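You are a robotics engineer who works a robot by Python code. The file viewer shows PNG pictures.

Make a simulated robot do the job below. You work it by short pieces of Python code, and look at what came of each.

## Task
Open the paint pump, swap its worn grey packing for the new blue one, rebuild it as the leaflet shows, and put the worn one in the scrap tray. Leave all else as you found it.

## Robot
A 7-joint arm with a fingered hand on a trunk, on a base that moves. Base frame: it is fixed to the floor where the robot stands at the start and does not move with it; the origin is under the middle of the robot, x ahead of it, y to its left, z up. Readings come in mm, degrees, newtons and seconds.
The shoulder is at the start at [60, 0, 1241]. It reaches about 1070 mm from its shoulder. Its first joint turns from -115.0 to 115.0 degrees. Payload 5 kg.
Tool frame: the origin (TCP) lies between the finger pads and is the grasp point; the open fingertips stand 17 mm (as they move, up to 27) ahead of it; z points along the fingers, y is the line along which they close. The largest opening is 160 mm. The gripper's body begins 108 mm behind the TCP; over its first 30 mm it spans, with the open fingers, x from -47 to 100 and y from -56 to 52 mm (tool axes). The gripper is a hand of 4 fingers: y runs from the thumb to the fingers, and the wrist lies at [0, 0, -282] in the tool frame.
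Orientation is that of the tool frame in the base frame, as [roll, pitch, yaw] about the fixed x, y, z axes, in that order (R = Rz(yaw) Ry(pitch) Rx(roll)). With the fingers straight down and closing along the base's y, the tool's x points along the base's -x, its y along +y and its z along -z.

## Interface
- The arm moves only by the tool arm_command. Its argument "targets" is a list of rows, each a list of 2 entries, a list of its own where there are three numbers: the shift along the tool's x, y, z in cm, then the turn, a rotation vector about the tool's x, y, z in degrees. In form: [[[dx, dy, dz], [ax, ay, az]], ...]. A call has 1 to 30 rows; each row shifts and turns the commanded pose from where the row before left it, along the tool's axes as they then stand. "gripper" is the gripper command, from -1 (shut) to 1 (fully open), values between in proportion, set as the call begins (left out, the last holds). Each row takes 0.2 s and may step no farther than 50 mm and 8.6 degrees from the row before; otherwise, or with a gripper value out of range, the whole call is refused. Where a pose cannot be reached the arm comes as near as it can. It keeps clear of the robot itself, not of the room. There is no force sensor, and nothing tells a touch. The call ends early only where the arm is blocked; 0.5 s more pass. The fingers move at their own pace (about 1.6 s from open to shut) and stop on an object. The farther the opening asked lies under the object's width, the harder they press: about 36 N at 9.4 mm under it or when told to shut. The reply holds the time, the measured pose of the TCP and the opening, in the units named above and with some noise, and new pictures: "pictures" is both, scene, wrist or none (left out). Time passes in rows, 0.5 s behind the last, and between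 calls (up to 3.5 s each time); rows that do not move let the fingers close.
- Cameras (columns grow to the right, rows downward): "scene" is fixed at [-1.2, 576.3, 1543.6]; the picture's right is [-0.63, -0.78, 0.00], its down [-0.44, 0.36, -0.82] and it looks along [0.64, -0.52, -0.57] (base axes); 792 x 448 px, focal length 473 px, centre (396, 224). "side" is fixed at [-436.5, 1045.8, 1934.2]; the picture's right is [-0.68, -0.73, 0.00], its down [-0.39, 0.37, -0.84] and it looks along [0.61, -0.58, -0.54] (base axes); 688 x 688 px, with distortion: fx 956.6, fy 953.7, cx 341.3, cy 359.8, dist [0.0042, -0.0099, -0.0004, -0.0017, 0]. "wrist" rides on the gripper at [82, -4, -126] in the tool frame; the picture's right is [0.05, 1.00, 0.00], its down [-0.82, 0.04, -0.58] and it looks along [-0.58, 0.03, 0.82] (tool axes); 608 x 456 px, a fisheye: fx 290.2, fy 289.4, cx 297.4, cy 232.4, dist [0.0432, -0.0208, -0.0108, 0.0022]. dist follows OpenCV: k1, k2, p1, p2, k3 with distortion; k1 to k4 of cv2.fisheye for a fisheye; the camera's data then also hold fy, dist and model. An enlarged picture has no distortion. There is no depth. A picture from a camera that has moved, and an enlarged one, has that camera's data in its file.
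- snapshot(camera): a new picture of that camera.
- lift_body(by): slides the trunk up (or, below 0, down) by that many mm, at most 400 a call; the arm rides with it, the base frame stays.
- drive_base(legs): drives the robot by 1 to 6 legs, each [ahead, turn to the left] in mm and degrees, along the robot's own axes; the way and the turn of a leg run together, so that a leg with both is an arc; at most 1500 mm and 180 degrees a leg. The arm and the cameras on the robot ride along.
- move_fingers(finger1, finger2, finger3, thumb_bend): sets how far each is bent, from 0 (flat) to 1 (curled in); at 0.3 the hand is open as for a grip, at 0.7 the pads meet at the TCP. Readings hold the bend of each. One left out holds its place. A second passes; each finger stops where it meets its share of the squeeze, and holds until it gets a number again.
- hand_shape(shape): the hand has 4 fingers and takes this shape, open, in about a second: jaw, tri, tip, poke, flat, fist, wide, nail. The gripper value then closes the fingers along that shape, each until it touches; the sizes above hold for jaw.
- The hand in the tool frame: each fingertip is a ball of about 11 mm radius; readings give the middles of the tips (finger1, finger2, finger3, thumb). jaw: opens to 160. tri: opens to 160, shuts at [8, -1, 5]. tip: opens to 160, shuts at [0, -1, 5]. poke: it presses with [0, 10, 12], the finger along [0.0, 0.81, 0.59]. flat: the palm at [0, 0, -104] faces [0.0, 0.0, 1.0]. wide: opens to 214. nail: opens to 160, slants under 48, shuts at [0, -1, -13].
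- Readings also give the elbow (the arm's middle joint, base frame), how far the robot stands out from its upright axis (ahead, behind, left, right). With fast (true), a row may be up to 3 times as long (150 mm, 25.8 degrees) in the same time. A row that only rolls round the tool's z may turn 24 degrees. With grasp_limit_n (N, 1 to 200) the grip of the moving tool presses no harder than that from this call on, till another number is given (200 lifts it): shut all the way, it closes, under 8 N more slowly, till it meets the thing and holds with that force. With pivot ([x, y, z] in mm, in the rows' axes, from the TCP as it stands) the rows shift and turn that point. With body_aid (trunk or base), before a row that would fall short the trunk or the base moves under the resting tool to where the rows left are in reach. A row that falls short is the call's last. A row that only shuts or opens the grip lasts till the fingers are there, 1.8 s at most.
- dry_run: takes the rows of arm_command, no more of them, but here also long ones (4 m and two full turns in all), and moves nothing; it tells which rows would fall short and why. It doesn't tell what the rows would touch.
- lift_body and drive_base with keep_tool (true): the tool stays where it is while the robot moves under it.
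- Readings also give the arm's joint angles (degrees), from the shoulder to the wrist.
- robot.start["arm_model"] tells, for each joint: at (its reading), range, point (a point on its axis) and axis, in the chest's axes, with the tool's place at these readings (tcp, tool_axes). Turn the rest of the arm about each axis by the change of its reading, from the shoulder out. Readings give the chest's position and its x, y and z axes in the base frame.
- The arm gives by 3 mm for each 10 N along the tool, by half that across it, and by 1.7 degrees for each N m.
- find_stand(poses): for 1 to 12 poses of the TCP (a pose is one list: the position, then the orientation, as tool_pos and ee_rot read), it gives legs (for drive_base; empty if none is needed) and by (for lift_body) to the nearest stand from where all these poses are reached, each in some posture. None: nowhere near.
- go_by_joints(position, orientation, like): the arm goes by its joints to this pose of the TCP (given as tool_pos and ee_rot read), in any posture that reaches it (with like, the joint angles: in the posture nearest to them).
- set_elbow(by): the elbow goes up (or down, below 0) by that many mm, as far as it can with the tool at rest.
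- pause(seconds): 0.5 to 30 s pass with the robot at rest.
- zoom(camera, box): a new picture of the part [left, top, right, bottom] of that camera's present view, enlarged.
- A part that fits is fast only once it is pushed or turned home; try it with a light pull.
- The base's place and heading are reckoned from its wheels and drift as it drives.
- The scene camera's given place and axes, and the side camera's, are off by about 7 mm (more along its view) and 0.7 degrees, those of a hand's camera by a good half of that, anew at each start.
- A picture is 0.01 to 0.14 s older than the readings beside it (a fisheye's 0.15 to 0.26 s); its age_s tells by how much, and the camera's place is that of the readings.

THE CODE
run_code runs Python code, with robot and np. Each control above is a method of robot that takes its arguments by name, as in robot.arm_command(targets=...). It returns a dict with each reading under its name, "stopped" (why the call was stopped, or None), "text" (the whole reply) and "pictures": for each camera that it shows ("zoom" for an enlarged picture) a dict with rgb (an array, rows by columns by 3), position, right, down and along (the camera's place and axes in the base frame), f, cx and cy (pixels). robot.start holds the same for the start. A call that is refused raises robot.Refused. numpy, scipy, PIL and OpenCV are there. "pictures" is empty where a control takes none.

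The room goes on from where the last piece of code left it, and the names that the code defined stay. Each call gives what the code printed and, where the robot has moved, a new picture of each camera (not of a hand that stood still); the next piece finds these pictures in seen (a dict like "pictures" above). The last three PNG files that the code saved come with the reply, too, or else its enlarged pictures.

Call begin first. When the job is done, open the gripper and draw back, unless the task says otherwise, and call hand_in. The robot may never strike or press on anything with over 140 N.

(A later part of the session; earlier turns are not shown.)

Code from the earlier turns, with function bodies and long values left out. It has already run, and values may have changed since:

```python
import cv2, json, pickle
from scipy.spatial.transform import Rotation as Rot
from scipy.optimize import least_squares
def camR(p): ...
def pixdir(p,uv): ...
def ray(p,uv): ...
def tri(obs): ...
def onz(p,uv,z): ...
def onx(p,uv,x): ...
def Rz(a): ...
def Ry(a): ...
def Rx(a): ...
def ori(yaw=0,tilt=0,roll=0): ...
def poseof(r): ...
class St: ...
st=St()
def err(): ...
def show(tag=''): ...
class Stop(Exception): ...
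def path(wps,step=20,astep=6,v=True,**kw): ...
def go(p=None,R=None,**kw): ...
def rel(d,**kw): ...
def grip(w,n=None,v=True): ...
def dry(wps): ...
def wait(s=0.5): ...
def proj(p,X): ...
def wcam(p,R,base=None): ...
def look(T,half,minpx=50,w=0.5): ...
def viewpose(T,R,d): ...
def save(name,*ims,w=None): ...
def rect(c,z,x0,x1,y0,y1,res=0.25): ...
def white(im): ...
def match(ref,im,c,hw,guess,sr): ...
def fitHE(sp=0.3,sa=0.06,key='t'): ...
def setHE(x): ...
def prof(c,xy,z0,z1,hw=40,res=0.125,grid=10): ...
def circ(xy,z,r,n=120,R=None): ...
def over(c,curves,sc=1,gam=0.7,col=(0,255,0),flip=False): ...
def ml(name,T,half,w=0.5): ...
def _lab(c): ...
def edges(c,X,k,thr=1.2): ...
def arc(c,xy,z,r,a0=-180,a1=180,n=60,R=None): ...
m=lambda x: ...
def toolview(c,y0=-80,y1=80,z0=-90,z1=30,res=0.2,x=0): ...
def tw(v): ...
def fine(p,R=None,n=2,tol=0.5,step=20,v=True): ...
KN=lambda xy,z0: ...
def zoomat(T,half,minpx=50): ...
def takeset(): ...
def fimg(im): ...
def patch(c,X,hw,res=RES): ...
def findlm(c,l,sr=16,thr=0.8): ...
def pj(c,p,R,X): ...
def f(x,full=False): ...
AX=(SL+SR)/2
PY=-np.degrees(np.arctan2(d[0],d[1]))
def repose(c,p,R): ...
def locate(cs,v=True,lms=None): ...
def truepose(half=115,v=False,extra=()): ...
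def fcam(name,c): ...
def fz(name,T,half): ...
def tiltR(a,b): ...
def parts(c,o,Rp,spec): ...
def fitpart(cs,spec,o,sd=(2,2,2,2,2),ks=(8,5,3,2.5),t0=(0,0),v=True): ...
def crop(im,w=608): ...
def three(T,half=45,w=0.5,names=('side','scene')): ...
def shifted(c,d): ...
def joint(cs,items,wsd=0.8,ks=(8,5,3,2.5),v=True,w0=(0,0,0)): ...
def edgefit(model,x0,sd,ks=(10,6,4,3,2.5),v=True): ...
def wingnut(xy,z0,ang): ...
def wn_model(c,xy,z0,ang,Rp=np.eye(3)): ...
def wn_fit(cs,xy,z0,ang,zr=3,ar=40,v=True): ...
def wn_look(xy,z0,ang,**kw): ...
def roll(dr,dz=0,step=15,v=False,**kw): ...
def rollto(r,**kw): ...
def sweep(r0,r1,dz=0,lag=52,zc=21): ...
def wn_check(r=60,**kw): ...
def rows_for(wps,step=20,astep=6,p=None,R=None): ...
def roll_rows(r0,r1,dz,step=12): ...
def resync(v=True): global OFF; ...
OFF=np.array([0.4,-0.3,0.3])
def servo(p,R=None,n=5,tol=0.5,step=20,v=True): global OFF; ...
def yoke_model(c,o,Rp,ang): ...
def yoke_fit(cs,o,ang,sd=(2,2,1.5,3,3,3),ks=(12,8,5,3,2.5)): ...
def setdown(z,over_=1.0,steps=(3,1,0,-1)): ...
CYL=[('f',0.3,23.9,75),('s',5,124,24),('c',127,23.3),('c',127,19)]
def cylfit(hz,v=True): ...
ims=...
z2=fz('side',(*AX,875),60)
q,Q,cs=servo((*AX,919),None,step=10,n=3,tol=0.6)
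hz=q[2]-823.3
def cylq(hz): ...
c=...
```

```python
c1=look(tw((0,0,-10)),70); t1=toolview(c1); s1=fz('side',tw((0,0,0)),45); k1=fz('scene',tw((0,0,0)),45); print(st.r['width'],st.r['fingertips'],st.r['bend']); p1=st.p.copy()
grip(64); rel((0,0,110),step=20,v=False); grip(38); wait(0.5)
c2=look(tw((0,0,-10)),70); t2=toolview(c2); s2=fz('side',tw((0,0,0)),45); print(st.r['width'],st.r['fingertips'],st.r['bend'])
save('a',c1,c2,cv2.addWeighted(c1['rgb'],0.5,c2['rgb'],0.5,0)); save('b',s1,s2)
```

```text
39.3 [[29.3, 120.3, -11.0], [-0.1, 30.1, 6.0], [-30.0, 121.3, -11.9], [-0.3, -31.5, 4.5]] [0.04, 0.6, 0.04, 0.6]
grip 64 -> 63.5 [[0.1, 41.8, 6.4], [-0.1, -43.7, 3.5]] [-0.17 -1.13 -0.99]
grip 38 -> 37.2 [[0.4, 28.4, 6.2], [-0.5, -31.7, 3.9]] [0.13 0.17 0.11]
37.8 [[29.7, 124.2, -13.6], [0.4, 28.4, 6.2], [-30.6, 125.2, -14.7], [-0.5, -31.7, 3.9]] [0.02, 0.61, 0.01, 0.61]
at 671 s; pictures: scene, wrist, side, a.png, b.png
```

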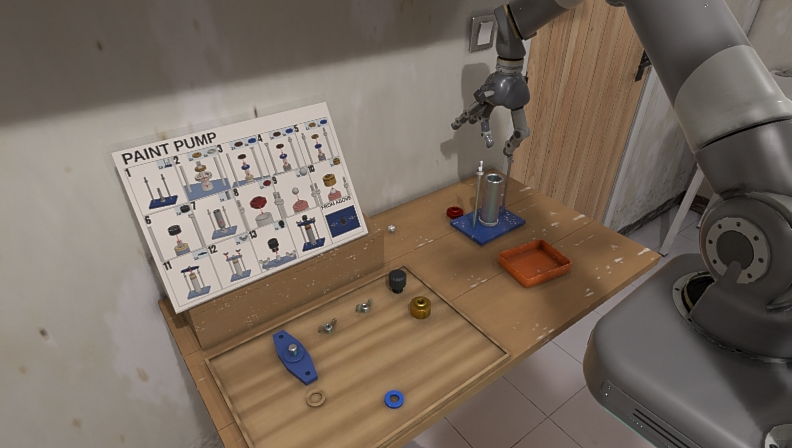

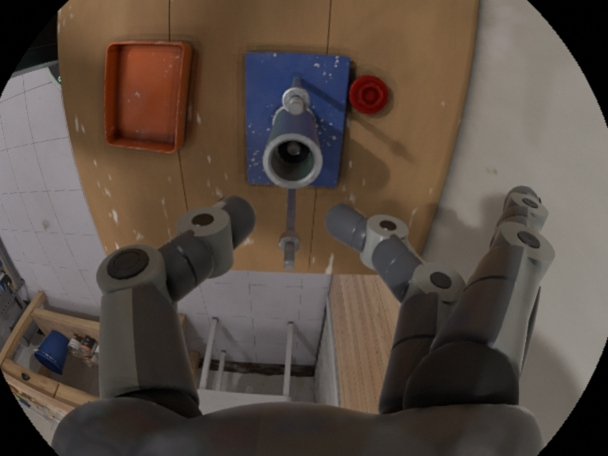

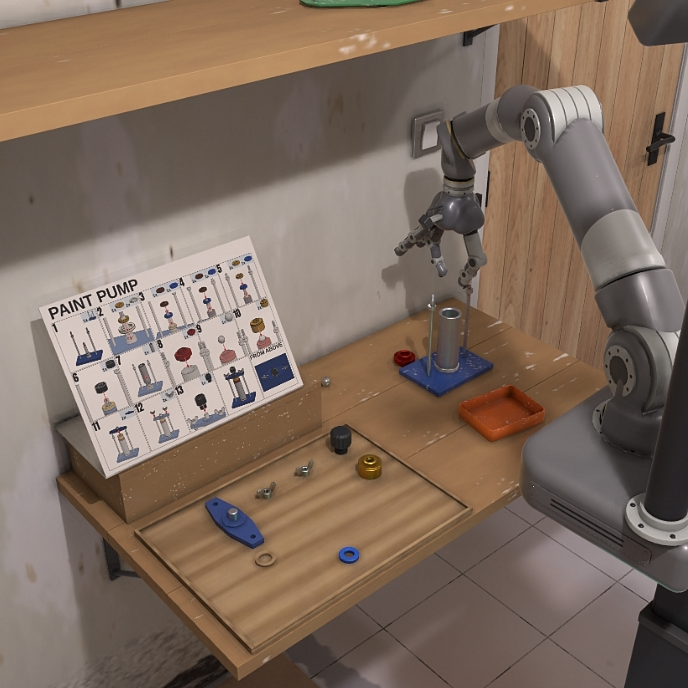

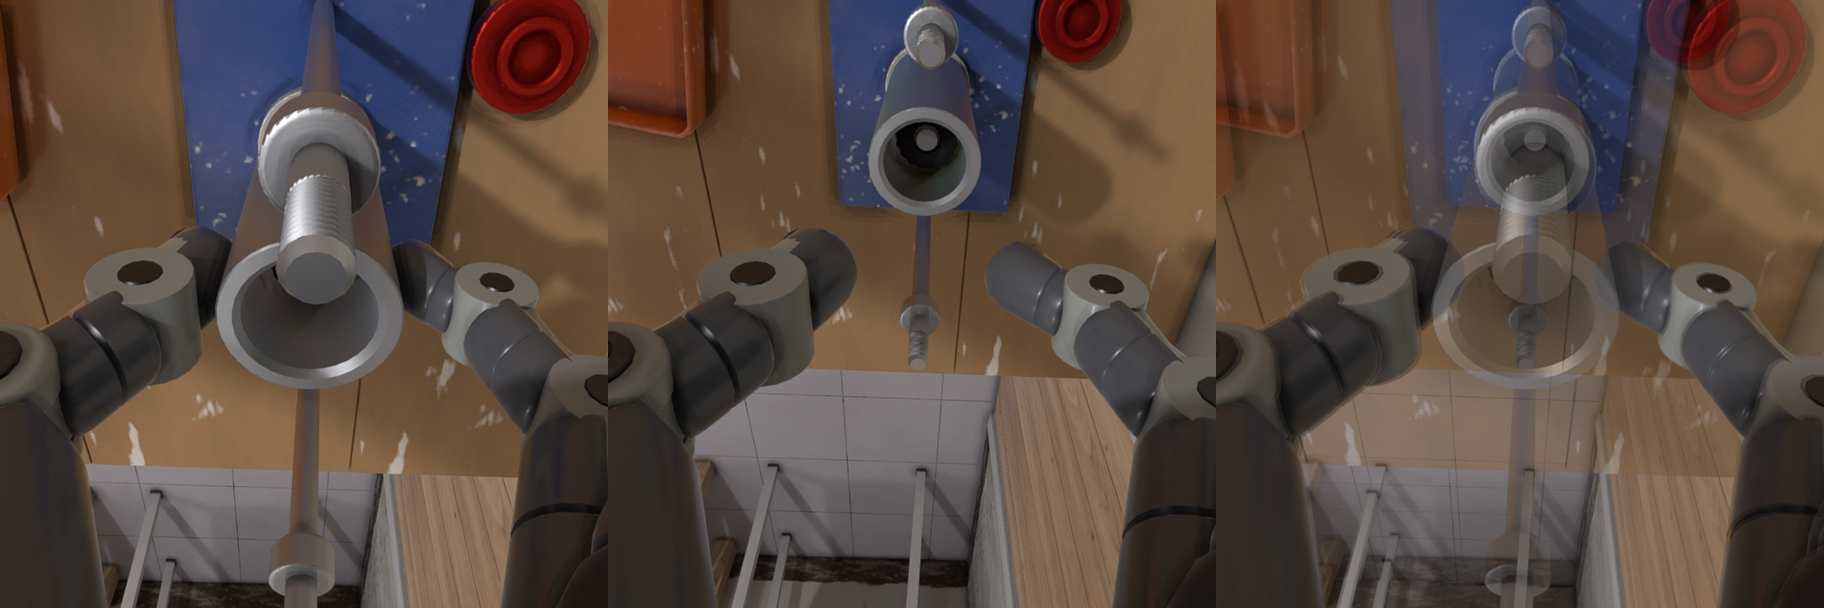

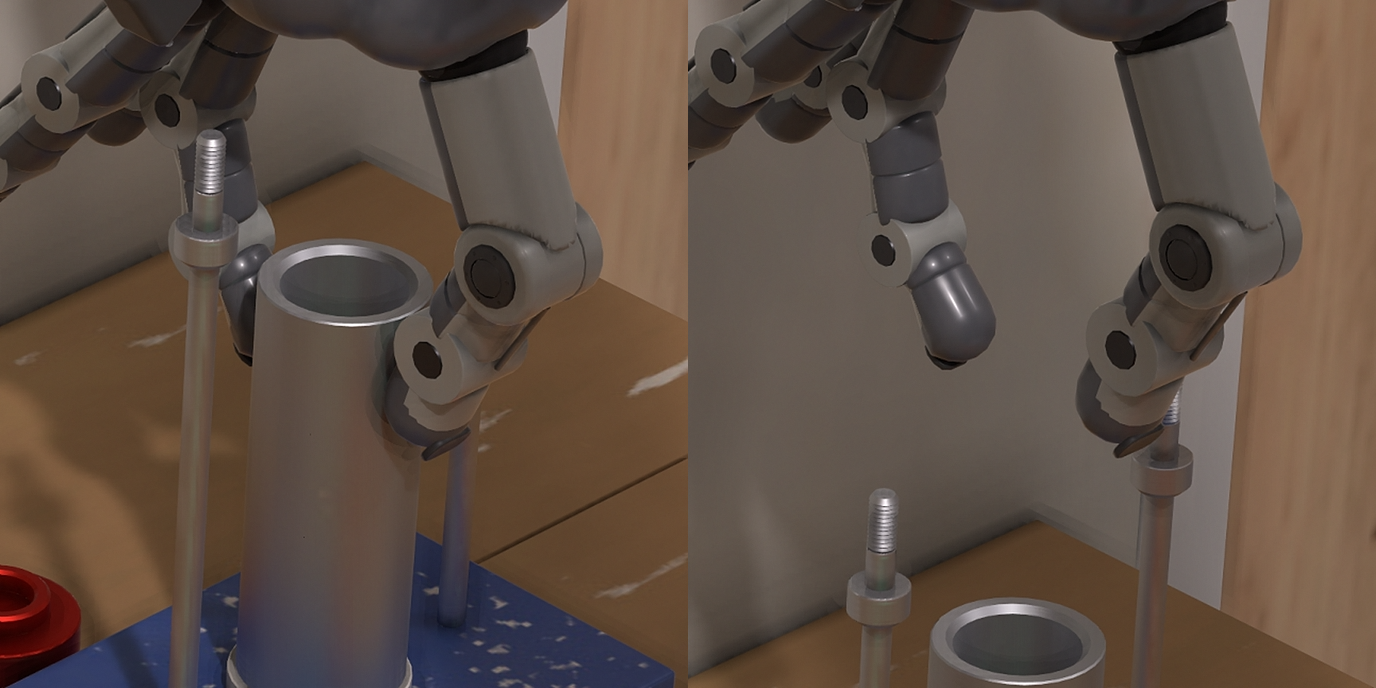

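```python
grip(60,6)
for z,r_ in [(948,90),(938,90),(928,90),(920,90),(928,82),(928,74),(928,98),(928,106)]:
    go(np.r_[AX,z]-OFF,ori(PY,0,r_),step=15,v=False)
    grip(25,6,v=False); ws=[st.r['width']]
    for i in range(2): wait(0.5); ws.append(st.r['width'])
    print(z,r_,ws,err()[0],np.array(st.r['fingertips'])[[1,3],1].tolist(),st.r['chest position'][:2])
    grip(60,v=False)
go(None,ori(PY,0,90),v=False)
save('a',fz('side',(*AX,900),100))
```

```text
grip 60 -> 59.3 [[0.6, 39.6, 5.0], [-0.1, -42.0, 3.4]] [0.13 0.17 0.11]
948 90 [43.3, 42.8, 42.8] [-0.31 -0.13  0.01] [31.5, -33.9] [1.1, -0.8]
938 90 [42.4, 42.3, 42.3] [ 0.99 -1.03  0.21] [32.0, -34.1] [1.1, -0.7]
928 90 [42.2, 41.9, 41.9] [ 0.69 -0.23  0.21] [31.2, -34.5] [1.1, -0.7]
920 90 [42.8, 42.3, 42.3] [ 0.49 -0.03 -0.79] [31.2, -34.5] [1.1, -0.8]
928 82 [43.7, 42.6, 42.6] [ 1.19 -0.33 -0.99] [30.5, -33.5] [1.1, -0.8]
928 74 [43.6, 43.3, 43.3] [ 0.89 -1.03 -1.49] [31.9, -35.1] [1.1, -0.8]
928 98 [42.4, 42.4, 42.4] [ 0.29 -0.63  0.51] [31.0, -34.7] [1.1, -0.8]
928 106 [42.6, 42.6, 42.6] [ 0.49 -0.83  0.41] [31.2, -35.4] [1.2, -0.8]
at 710 s; pictures: scene, wrist, side, a.png
```

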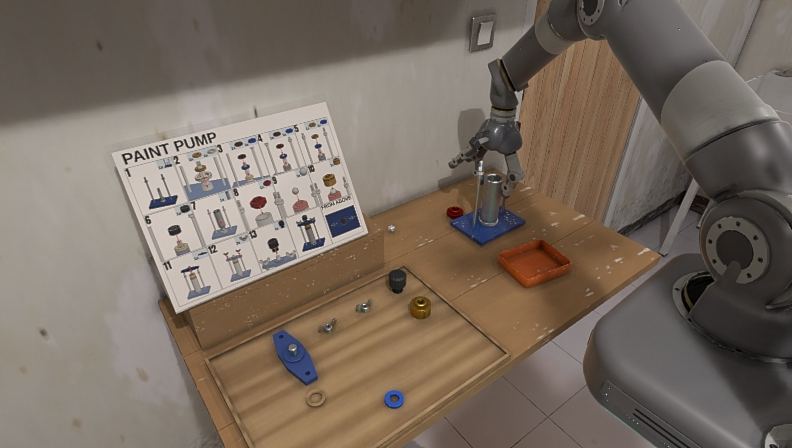

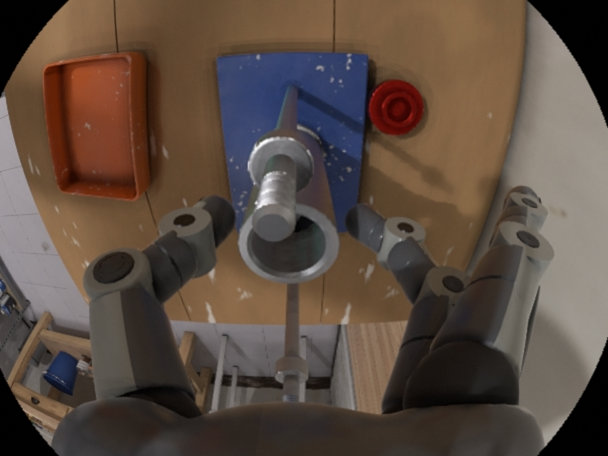

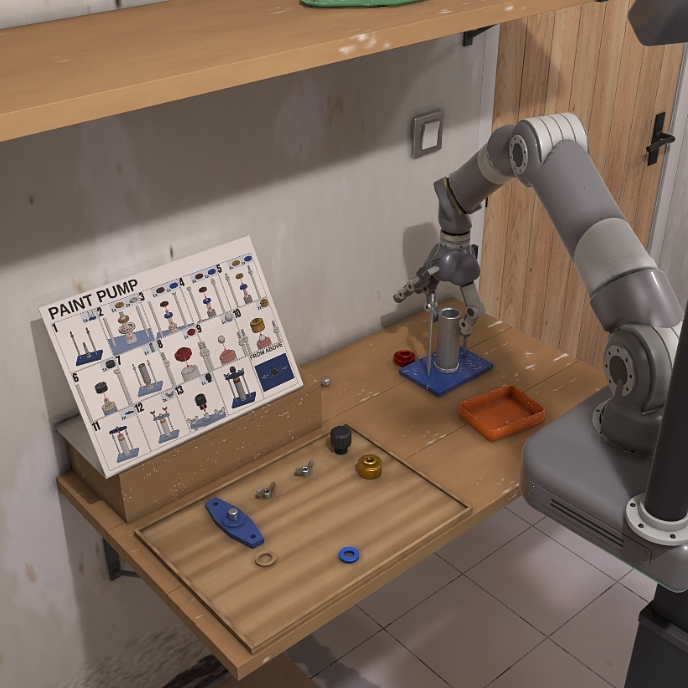

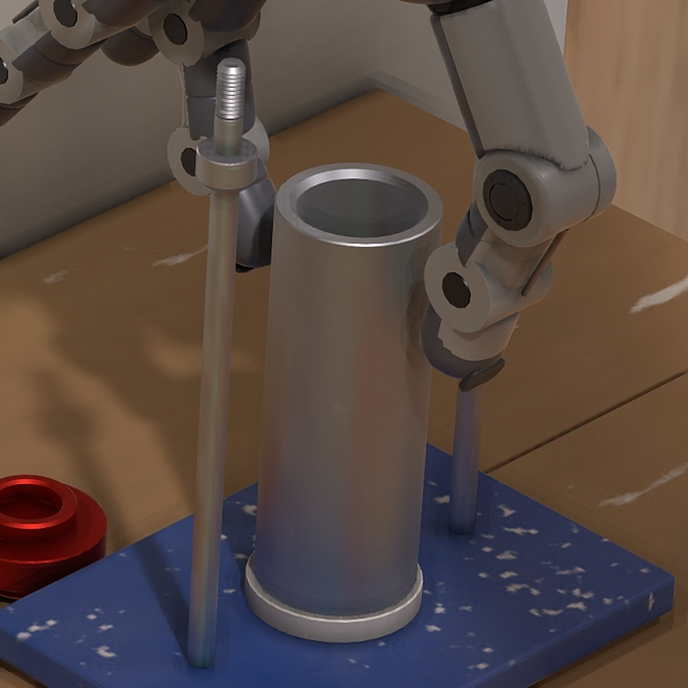

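```python
def lifttest(hz,n=12,d=5,step=1.7):
    for i in range(n):
        rel((0,0,d),step=step,v=False); y,c=cylq(hz)
        print('z %.1f'%st.p[2],'e',err()[0],'w',st.r['width'],'chest',st.r['chest position'][:2],'cyl',y,'hz %.1f'%(st.p[2]-y[1]),np.array(st.r['fingertips'])[[1,3],1].tolist())
        if st.p[2]-y[1]>hz+8: break
    return c
q,Q,cs=servo((*AX,920),None,step=10,n=3,tol=0.6); print(q)
grip(25,6); wait(0.5); print(st.r['width'])
hz=q[2]-823.0
c=lifttest(hz); save('a',c)
```

```text
servo err [-0.42 -0.4  -0.13] OFF [ 0.23 -0.31  0.31] it 1
[ 671.83 -296.73  919.87]
grip 25 -> 42.4 [[-0.2, 31.2, 6.1], [-0.1, -33.5, 3.3]] [ 0.48 -0.91 -0.09]
42.3
z 924.3 e [-0.32 -1.01 -1.69] w 38.6 chest [1.3, -0.9] cyl [ -0.42 822.14  -0.32] hz 102.1 [28.1, -30.5]
z 929.3 e [ 0.18 -0.21 -0.29] w 38.3 chest [1.2, -0.8] cyl [ -0.55 830.11  -0.07] hz 99.2 [28.1, -31.8]
z 934.3 e [-0.52 -0.41 -0.59] w 38.4 chest [1.2, -0.8] cyl [ -0.01 830.56  -0.26] hz 103.7 [28.1, -31.8]
z 939.3 e [-0.92  0.09 -1.09] w 38.4 chest [1.2, -0.8] cyl [ -0.15 832.38  -0.3 ] hz 106.9 [28.1, -31.8]
at 717 s; pictures: scene, wrist, side, a.png
```

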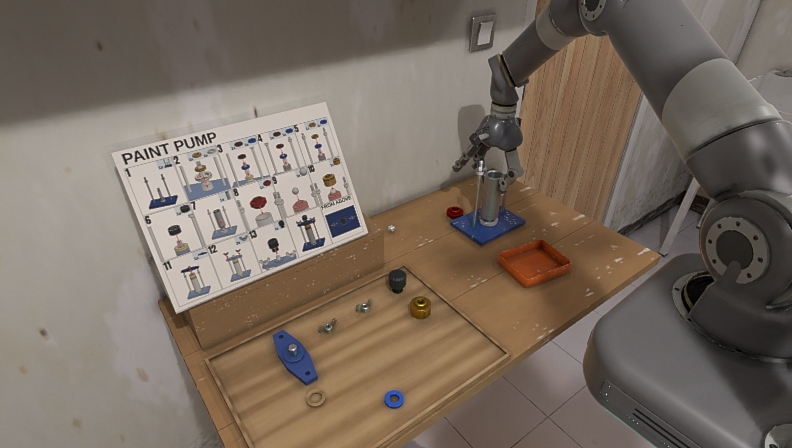

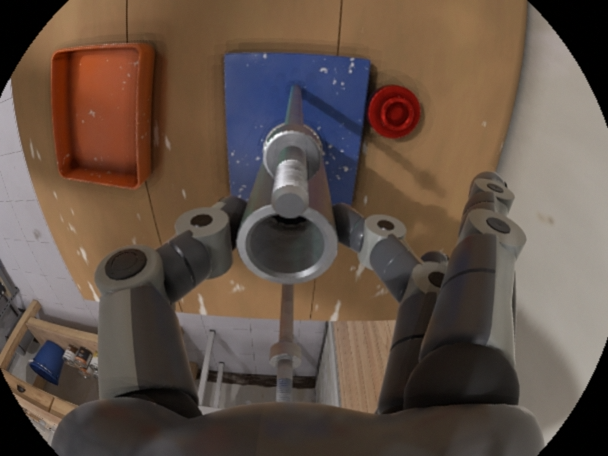

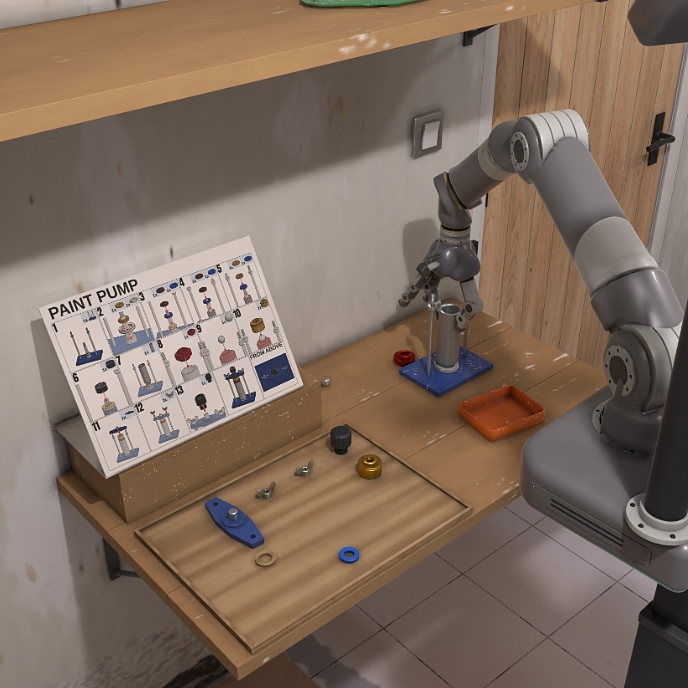

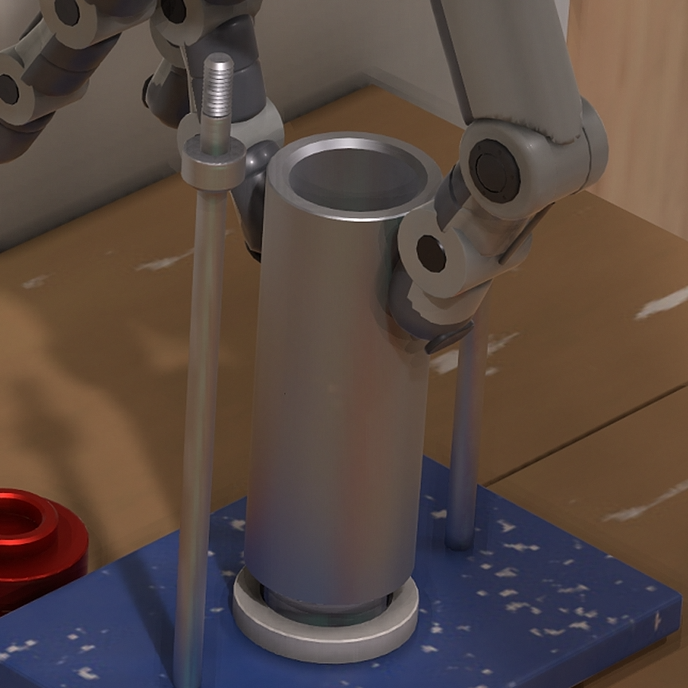

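```python
RIM=[('c',0,23.5),('c',0,19.6)]
def rimfit(z0,show_=False):
    c=look(tw((0,0,z0)),42,w=0.5); p,R=c['tp'],c['tR']; best=[]
    for d in (-3,0,3,6,10):
        m=lambda x:[(c,X) for X in parts(c,p+R@x,np.eye(3),RIM)]
        y=edgefit(m,[0,0,z0+d],[2,2,3],ks=(12,6,3),v=False)
        sc=sum(((abs(((proj(c,X)-e)*n).sum(1))<1)&ok).sum() for c_,X in m(y) for e,n,ok in [edges(c,X,3)]); best.append((sc,tuple(y)))
    sc,y=max(best); return np.array(y),sc,over(c,parts(c,p+R@np.array(y),np.eye(3),RIM))
y,sc,im=rimfit(-25); print(y,sc); y0=y.copy()
for i in range(8):
    rel((0,0,10),step=1.7,v=False); y,sc,im=rimfit(y[2])
    print('z %.1f'%st.p[2],'e',err()[0],'w',st.r['width'],'chest',st.r['chest position'][:2],'rim',y,sc,np.array(st.r['fingertips'])[[1,3],1].tolist())
    if y[2]>y0[2]+6: break
save('a',im,fz('side',(*AX,900),100))
```

```text
[  1.58  -1.09 -22.34] 85
z 949.3 e [-0.62 -0.41  0.31] w 38.4 chest [1.2, -0.8] rim [  1.61  -1.02 -22.36] 87 [28.1, -31.8]
z 959.3 e [ 0.78 -1.41  0.21] w 38.3 chest [1.2, -0.8] rim [  1.32  -0.98 -14.18] 93 [28.1, -31.8]
at 722 s; pictures: scene, wrist, side, a.png
```

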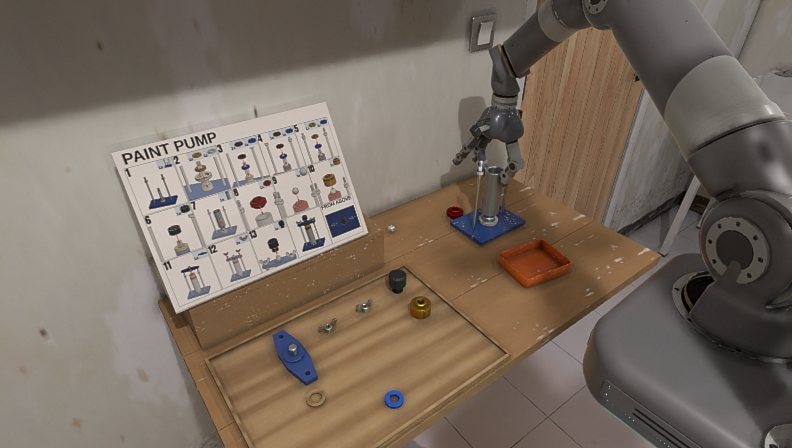

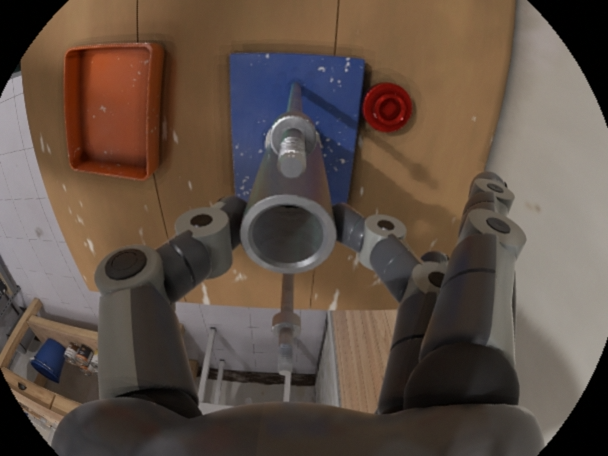

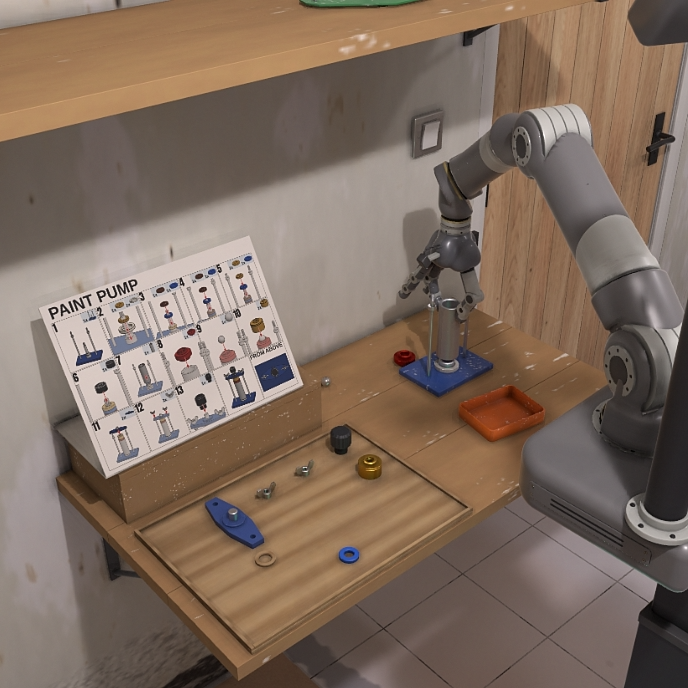

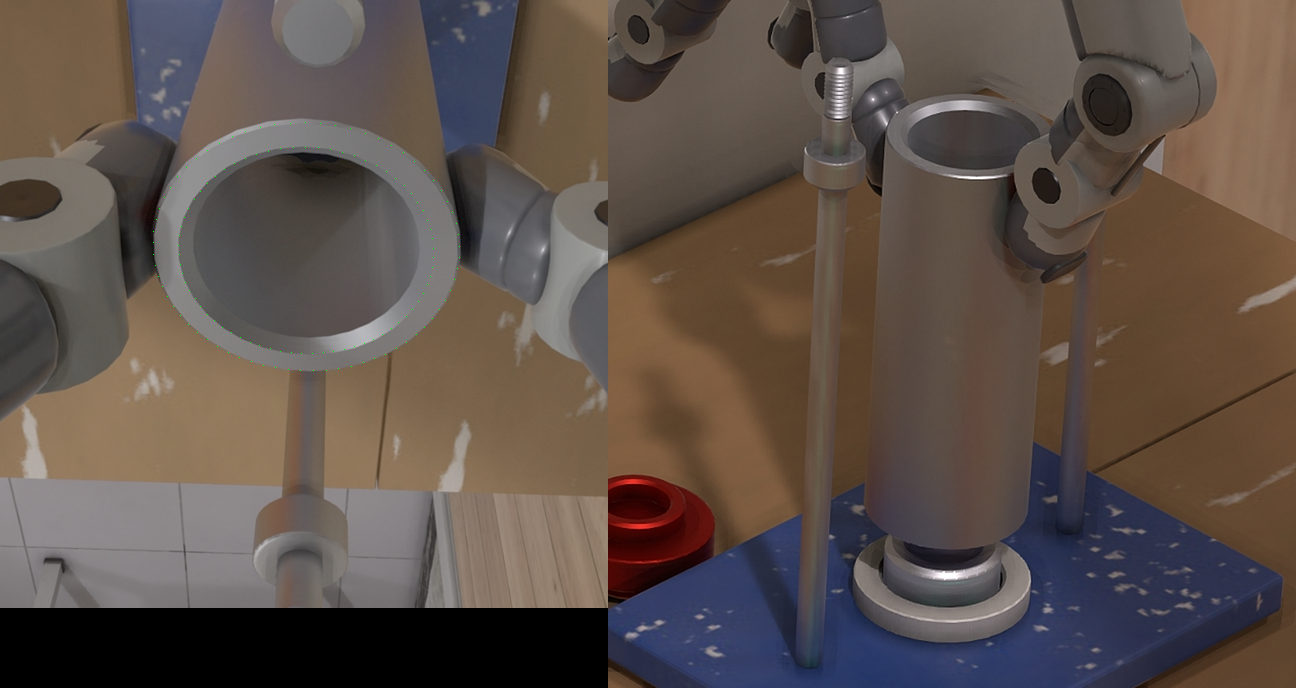

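```python
rel((0,0,-24),step=2); grip(64); wait(0.5)
go((*AX,1075),step=20,v=False)
st.r=robot.hand_shape(shape='jaw'); grip(74,10)
PH=-67.6; RH=ori(PH,82,180)
def gpose(X,R,d=5): return np.array(X,float)-R@[0,0,d]
wps=[((600,-230,1100),ori(PY,0,160)),((600,-230,1100),ori(PH,0,180)),((640,-260,1100),ori(PH,45,180)),(gpose((*AX,1085),RH),RH),(gpose((*AX,887),RH),RH)]
dry(wps)
path(wps[:4],step=25,astep=7); print(st.r['text'])
save('a',fz('side',(*AX,1000),200))
```

```text
pos [ 672.1 -298.9  938.2] e [ 0.08 -2.81  2.91] a [-0.1   0.   -0.11] w 38.7 q [24, 56, -2, 71, -14, 62, -41] elb [371, -142, 1424] 
grip 64 -> 64.0 [[-0.1, 42.2, 5.8], [-0.1, -44.2, 3.5]] [ 0.98 -1.31 -0.79]
grip 74 -> 73.6 [[0.3, 47.4, 5.3], [0.2, -49.7, 3.8]] [ 1.19 -0.4  -1.59]
would fall short: row 5 (row 5: the arm would meet the robot's body; short by 148.0 mm and 0.0 degrees; another posture of the arm reaches the last pose; with body_aid the robot looks for a place from which the rows are in reach)
fingertips at the last pose, as now bent (base frame): [[631.0, -319.0, 916.0], [629.0, -315.0, 886.0], [627.0, -312.0, 857.0], [718.0, -277.0, 887.0]]
 pos [ 670.2 -293.7 1086.6] e [-0.16 -2.    0.87] a [ 0.09 -0.23 -0.22] w 74.0 q [-52, 100, -81, 109, 26, 12, 161] elb [322, 274, 1170] 
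time: 739.5
tool_pos: [670.2, -293.7, 1086.6]
ee_rot: [-178.2, -82.0, -69.6]
width: 74.0
shape: jaw
bend: [0.52, 0.52, 0.52, 0.51]
fingertips: [[29.3, 47.1, 6.6], [0.3, 47.4, 5.3], [-31.1, 47.0, 6.5], [0.2, -49.7, 3.8]]
joint angles: [-52.1, 99.9, -81.0, 108.6, 26.5, 11.9, 161.3]
elbow: [322.1, 274.4, 1169.6]
joints allow a turn about the tool's z of: [30.0, -360.0]
trunk travel left (down, up): [-850.0, 140.0]
robot x, y, heading: [-1.9, -1.2, -0.1]
stands out: [737.0, 302.0, 351.0, 345.0]
chest position: [-0.7, 0.3, 1241.8]
chest axes: [[1.0, 0.0, 0.0001], [0.0, 1.0, -0.0001], [-0.0001, 0.0001, 1.0]]
at 739 s; pictures: scene, wrist, side, a.png
```

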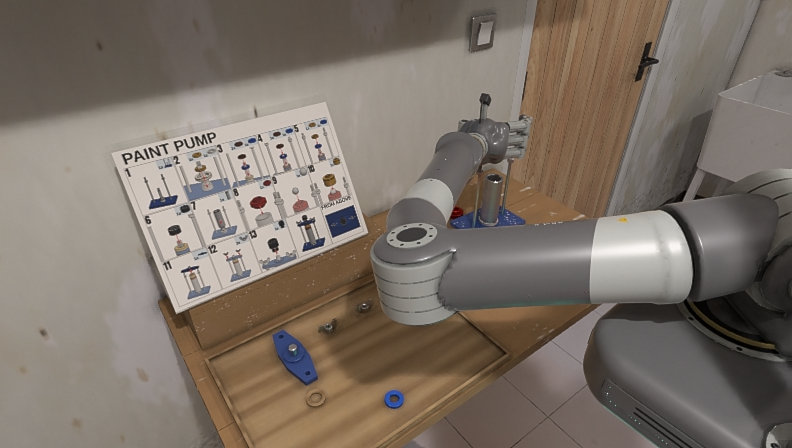

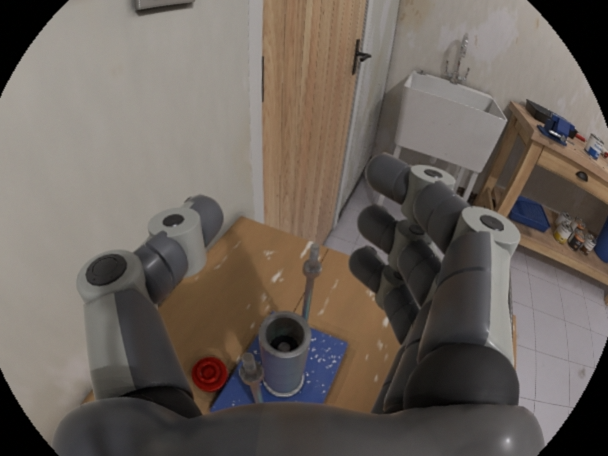

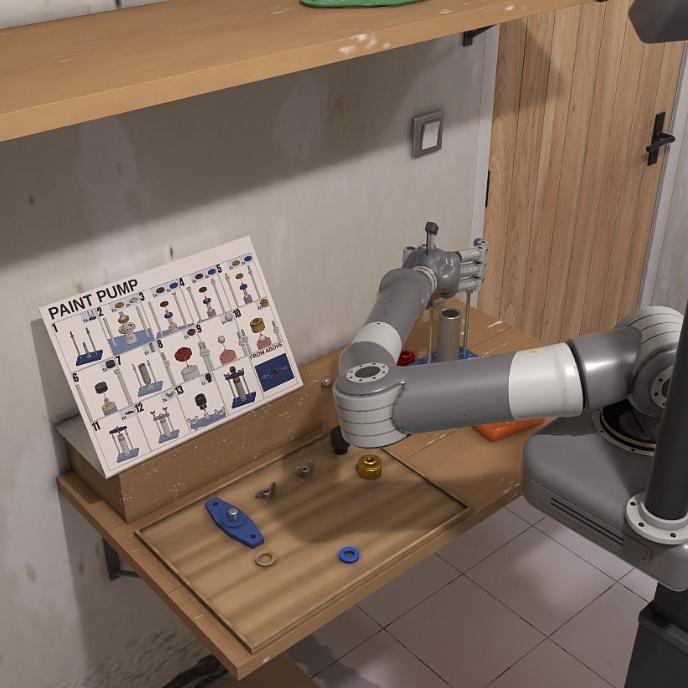

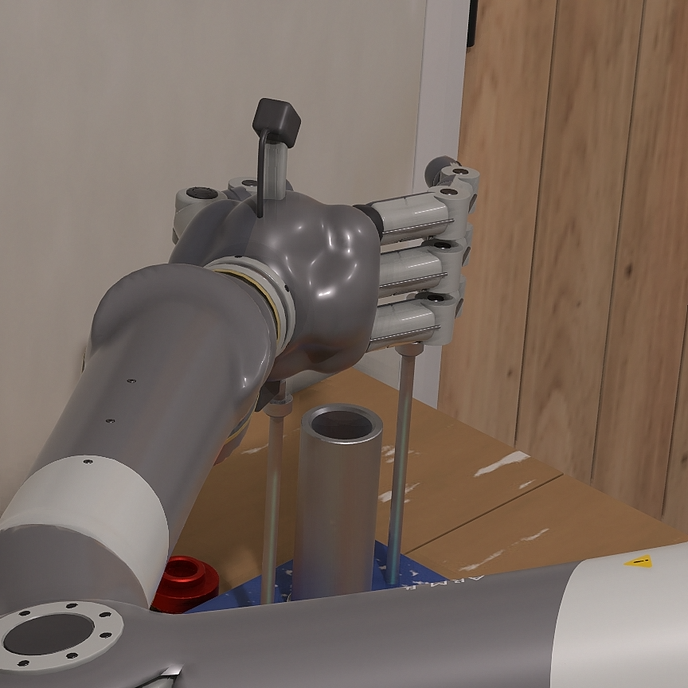

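```python
AM=robot.start['arm_model']; Q0=np.array(AM['at']); PT=np.array(AM['point']); AXS=np.array(AM['axis']); AXS/=np.linalg.norm(AXS,axis=1)[:,None]; RNG=np.array(AM['range'])
def fk(q,ch=None):
    ch=np.array(st.r['chest position']) if ch is None else ch
    R=np.eye(3); t=np.zeros(3); pts=[]
    for i in range(7):
        pts.append(R@PT[i]+t+ch); Ri=Rot.from_rotvec(AXS[i]*np.radians(q[i]-Q0[i])).as_matrix(); t=R@(PT[i]-Ri@PT[i])+t; R=R@Ri
    return R@np.array(AM['tcp'])+t+ch,R@np.array(AM['tool_axes']).T,np.array(pts)
def ik(p,R,q3,seed):
    def f(y):
        q=np.r_[y[:2],q3,y[2:]]; a,B,_=fk(q); return np.r_[a-p,Rot.from_matrix(B@R.T).as_rotvec(degrees=True)*5]
    s=least_squares(f,np.r_[seed[:2],seed[3:]]); q=np.r_[s.x[:2],q3,s.x[2:]]; q=(q+180)%360-180
    return q,np.linalg.norm(s.fun),fk(q)[2]
a,B,pts=fk(st.r['joint angles']); print(a,st.r['tool_pos'],pts[3],st.r['elbow'])
for R_,nm in ((RH,'cam up'),):
  for z in (887,1010):
    for q3 in (-70,-50,-30,-10,10,30):
        for seed in ([0,60,q3,100,100,50,60],[0,60,q3,100,-80,-50,-120]):
            q,e,pts=ik(gpose((*AX,z),R_),R_,q3,np.array(seed,float)); print(nm,z,np.round(q),'%.1f'%e,'elbow',np.round(pts[3]),'ok' if np.all((q>RNG[:,0])&(q<RNG[:,1])) else 'LIM')
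```

```text
[ 669.74 -292.04 1085.03] [670.2, -293.7, 1086.6] [ 323.64  276.26 1169.28] [322.1, 274.4, 1169.6]
cam up 887 [ -50.  116.  -70.   93. -173.  -20.   36.] 0.0 elbow [ 307.  236. 1057.] LIM
cam up 887 [ -50.  116.  -70.   93.   -4.   20. -155.] 0.0 elbow [ 307.  236. 1057.] ok
cam up 887 [-37.  95. -50.  93. 122. -37.  89.] 0.0 elbow [ 383.  208. 1181.] ok
cam up 887 [ -37.   95.  -50.   93.  -77.   37. -110.] 0.0 elbow [ 383.  208. 1181.] ok
cam up 887 [-22.  82. -30.  93. 105. -61. 101.] 0.0 elbow [ 427.  124. 1262.] ok
cam up 887 [ -22.   82.  -30.   93. -108.   61. -111.] 0.0 elbow [ 427.  124. 1262.] ok
cam up 887 [ -5.  76. -10.  93.  96. -82. 105.] 0.0 elbow [ 443.   25. 1298.] ok
cam up 887 [  -5.   76.  -10.   93. -131.   82. -122.] 0.0 elbow [ 443.   25. 1298.] ok
cam up 887 [  12.   76.   10.   93.   90. -101.  106.] 0.0 elbow [ 436.  -76. 1298.] ok
cam up 887 [  12.   76.   10.   93. -153.  101. -136.] 0.0 elbow [ 436.  -76. 1298.] ok
cam up 887 [  29.   82.   30.   93. -180.  120. -157.] 0.0 elbow [ 407. -172. 1262.] LIM
cam up 887 [  29.   82.   30.   93. -180.  120. -157.] 0.0 elbow [ 407. -172. 1262.] LIM
cam up 1010 [-49.  98. -70. 104. 152. -15.  50.] 0.0 elbow [ 337.  264. 1174.] ok
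cam up 1010 [ -49.   98.  -70.  104.  -35.   15. -137.] 0.0 elbow [ 337.  264. 1174.] ok
cam up 1010 [-37.  76. -50. 104. 107. -40.  91.] 0.0 elbow [ 383.  205. 1308.] ok
cam up 1010 [ -37.   76.  -50.  104.  -93.   40. -110.] 0.0 elbow [ 384.  205. 1308.] ok
cam up 1010 [-21.  64. -30. 104.  99. -62.  97.] 0.0 elbow [ 405.  114. 1380.] ok
cam up 1010 [ -21.   64.  -30.  104. -115.   62. -116.] 0.0 elbow [ 405.  114. 1380.] ok
cam up 1010 [ -5.  59. -10. 104.  95. -80.  99.] 0.0 elbow [ 410.   22. 1409.] ok
cam up 1010 [  -5.   59.  -10.  104. -131.   80. -127.] 0.0 elbow [ 410.   22. 1409.] ok
cam up 1010 [ 12.  59.  10. 104.  92. -97. 100.] 0.0 elbow [ 404.  -68. 1409.] ok
cam up 1010 [  12.   59.   10.  104. -148.   97. -139.] 0.0 elbow [ 404.  -68. 1409.] ok
cam up 1010 [  29.   64.   30.  104.   88. -115.  100.] 0.0 elbow [ 386. -158. 1380.] ok
cam up 1010 [  29.   64.   30.  104. -168.  115. -156.] 0.0 elbow [ 386. -159. 1380.] LIM
at 739 s; pictures: none, as the robot has not moved
```

```python
def simj(q0,q1,n=8):
    for t in np.linspace(0,1,n+1):
        q=np.array(q0)*(1-t)+np.array(q1)*t; a,B,pts=fk(q); print('  %.2f'%t,np.round(a),'z-axis',np.round(B[:,2],2),'elbow',np.round(pts[3]),'wrist',np.round(pts[5]))
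def goj(p,R,like):
    st.r=robot.go_by_joints(position=[float(v) for v in p],orientation=Rot.from_matrix(R).as_euler('xyz',degrees=True).tolist(),like=[float(v) for v in like]); st.p=np.array(p,float); st.R=R.copy(); show('goj')
go((600,-240,1150),None,step=25)
p1=np.array([600,-240,1150.])
q,e,pts=ik(p1,RH,-25,np.array([-20,50,-25,110,98,-65,97.])); print(q,e)
simj(st.r['joint angles'],q); qT=q
```

```text
pos [ 600.3 -241.  1149.9] e [ 0.24 -0.99 -0.13] a [ 0.16 -0.13 -0.11] w 74.0 q [-65, 93, -84, 124, 33, 12, 148] elb [261, 334, 1218] 
[-24.56  37.22 -25.   123.75 100.82 -73.51  92.26] 4.293454036228439e-12
  0.00 [ 600. -241. 1149.] z-axis [ 0.38 -0.92 -0.14] elbow [ 259.  333. 1216.] wrist [ 494.   17. 1189.]
  0.12 [ 609. -257. 1098.] z-axis [ 0.42 -0.88 -0.24] elbow [ 287.  316. 1258.] wrist [ 491.  -10. 1165.]
  0.25 [ 616. -261. 1061.] z-axis [ 0.46 -0.84 -0.29] elbow [ 310.  292. 1300.] wrist [ 486.  -26. 1144.]
  0.38 [ 621. -259. 1041.] z-axis [ 0.5  -0.81 -0.31] elbow [ 328.  264. 1342.] wrist [ 481.  -31. 1129.]
  0.50 [ 626. -254. 1036.] z-axis [ 0.52 -0.8  -0.3 ] elbow [ 339.  232. 1383.] wrist [ 480.  -29. 1121.]
  0.62 [ 627. -249. 1048.] z-axis [ 0.52 -0.81 -0.27] elbow [ 342.  197. 1423.] wrist [ 480.  -20. 1123.]
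  0.75 [ 624. -245. 1072.] z-axis [ 0.5  -0.84 -0.22] elbow [ 338.  162. 1460.] wrist [ 484.   -8. 1135.]
  0.88 [ 615. -242. 1107.] z-axis [ 0.45 -0.88 -0.18] elbow [ 326.  127. 1496.] wrist [ 489.    5. 1157.]
  1.00 [ 600. -240. 1150.] z-axis [ 0.38 -0.92 -0.14] elbow [ 306.   94. 1528.] wrist [ 494.   18. 1189.]
at 741 s; pictures: scene, wrist, side
```

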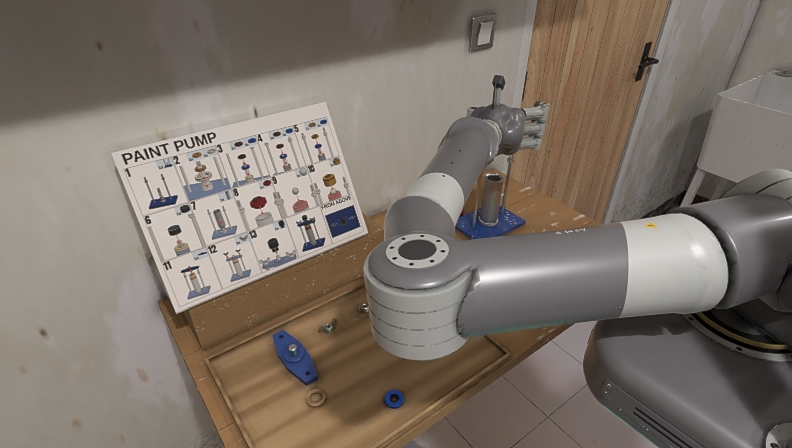

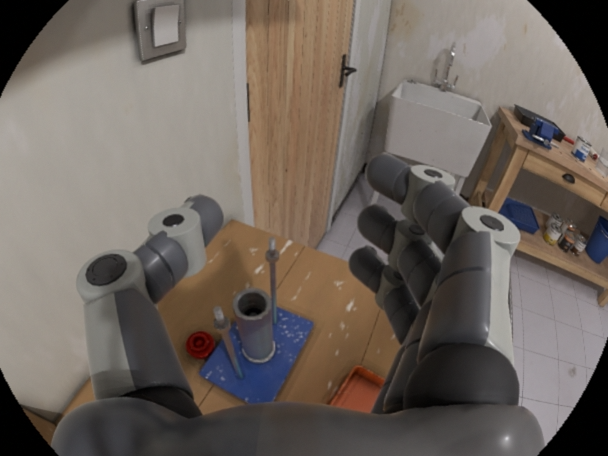

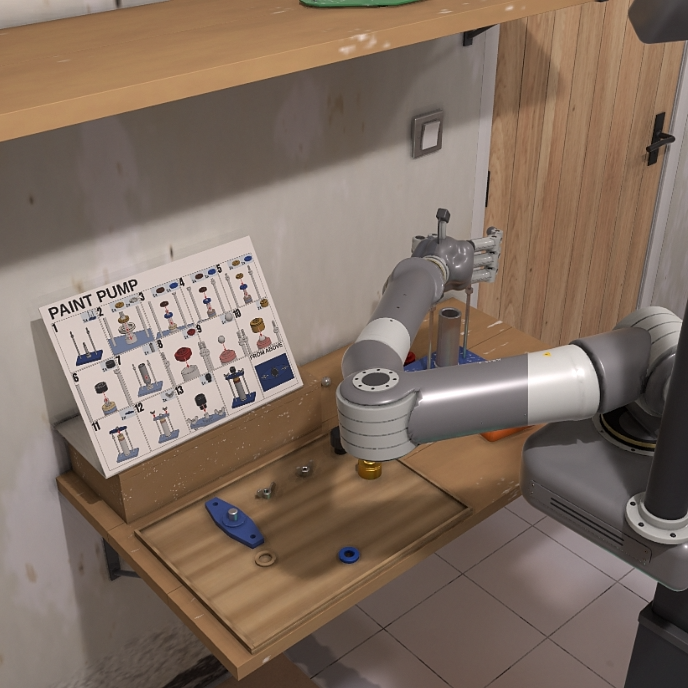

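```python
p1=np.array([600,-240,1220.]); go(p1,None,step=25)
q,e,pts=ik(p1,RH,-25,qT); print(q,e)
try: goj(p1,RH,q)
except robot.Refused as ex: print('refused',ex)
dry([(gpose((*AX,1085),RH),RH),(gpose((*AX,887),RH),RH)])
```

```text
pos [ 601.8 -240.  1221.1] e [ 1.76 -0.04  1.08] a [ 0.33 -0.01 -0.11] w 74.0 q [-65, 86, -91, 124, 30, 13, 141] elb [260, 333, 1271] 
[-24.43  27.04 -25.   124.21 102.14 -74.65  82.54] 3.0079928360773433e-13
goj pos [ 600.  -240.5 1219.9] e [ 0.  -0.5 -0.1] a [-0.04 -0.18 -0.01] w 74.0 q [-26, 27, -26, 124, 102, -74, 83] elb [253, 76, 1570] 
every row is in reach
fingertips at the last pose, as now bent (base frame): [[631.0, -319.0, 917.0], [628.0, -316.0, 887.0], [628.0, -311.0, 857.0], [718.0, -276.0, 887.0]]
at 746 s; pictures: scene, wrist, side
```

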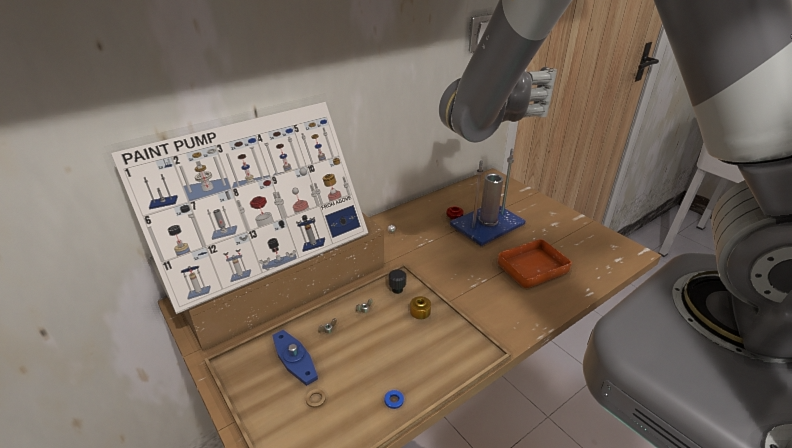

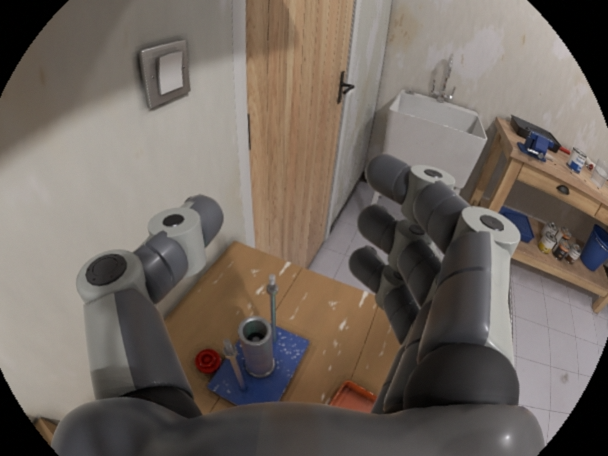

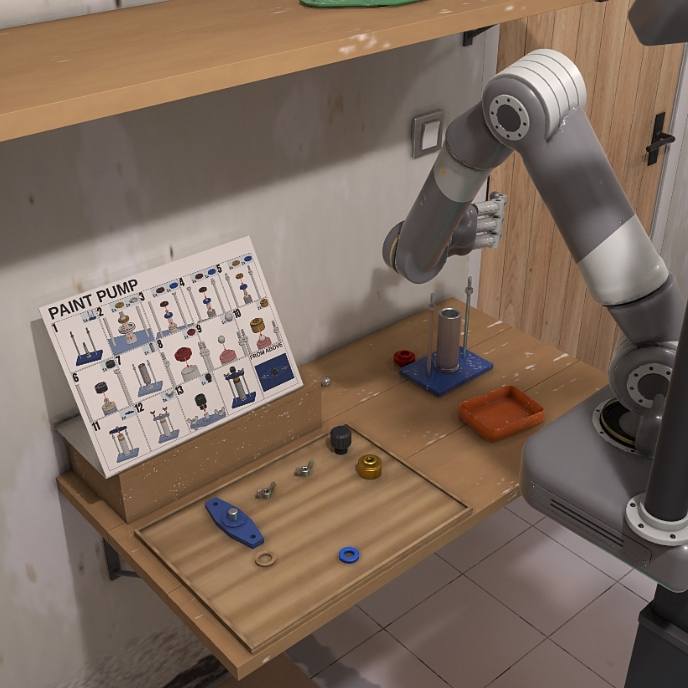

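```python
RH=ori(PH,86,180)
OFF=np.zeros(3)
go(gpose((*AX,1070),RH),RH,step=25)
q,Q,cs=servo(gpose((*AX,1065),RH),None,n=1)
go(gpose((*AX,960),RH)-OFF,None,step=10)
c=look((*AX,940),110)
q,Q,cs=servo(gpose((*AX,889),RH),None,step=8,n=3,tol=0.7); show()
save('a',c,cs[0],crop(fz('side',(*AX,900),130)['rgb']))
```

```text
pos [ 669.1 -292.8 1070.8] e [-1.2  -1.11  0.49] a [0.16 0.13 0.  ] w 74.0 q [-18, 56, -26, 108, 98, -71, 97] elb [392, 84, 1428] 
servo err [-0.17  0.67  0.33] OFF [-0.06 -0.36  0.25] it 1
 pos [ 670.3 -291.7  958.8] e [-0.08 -0.36 -1.26] a [ 0.14  0.17 -0.1 ] w 74.0 q [-17, 72, -24, 99, 101, -73, 104] elb [426, 93, 1332] 
servo err [0.5  0.66 0.37] OFF [ 0.2  -0.01  0.44] it 0
 pos [ 669.7 -291.3  888.6] e [-0.69  0.09 -0.48] a [0.15 0.16 0.  ] w 74.0 q [-15, 81, -22, 91, 103, -74, 105] elb [438, 89, 1265]
at 756 s; pictures: scene, wrist, side, a.png
```

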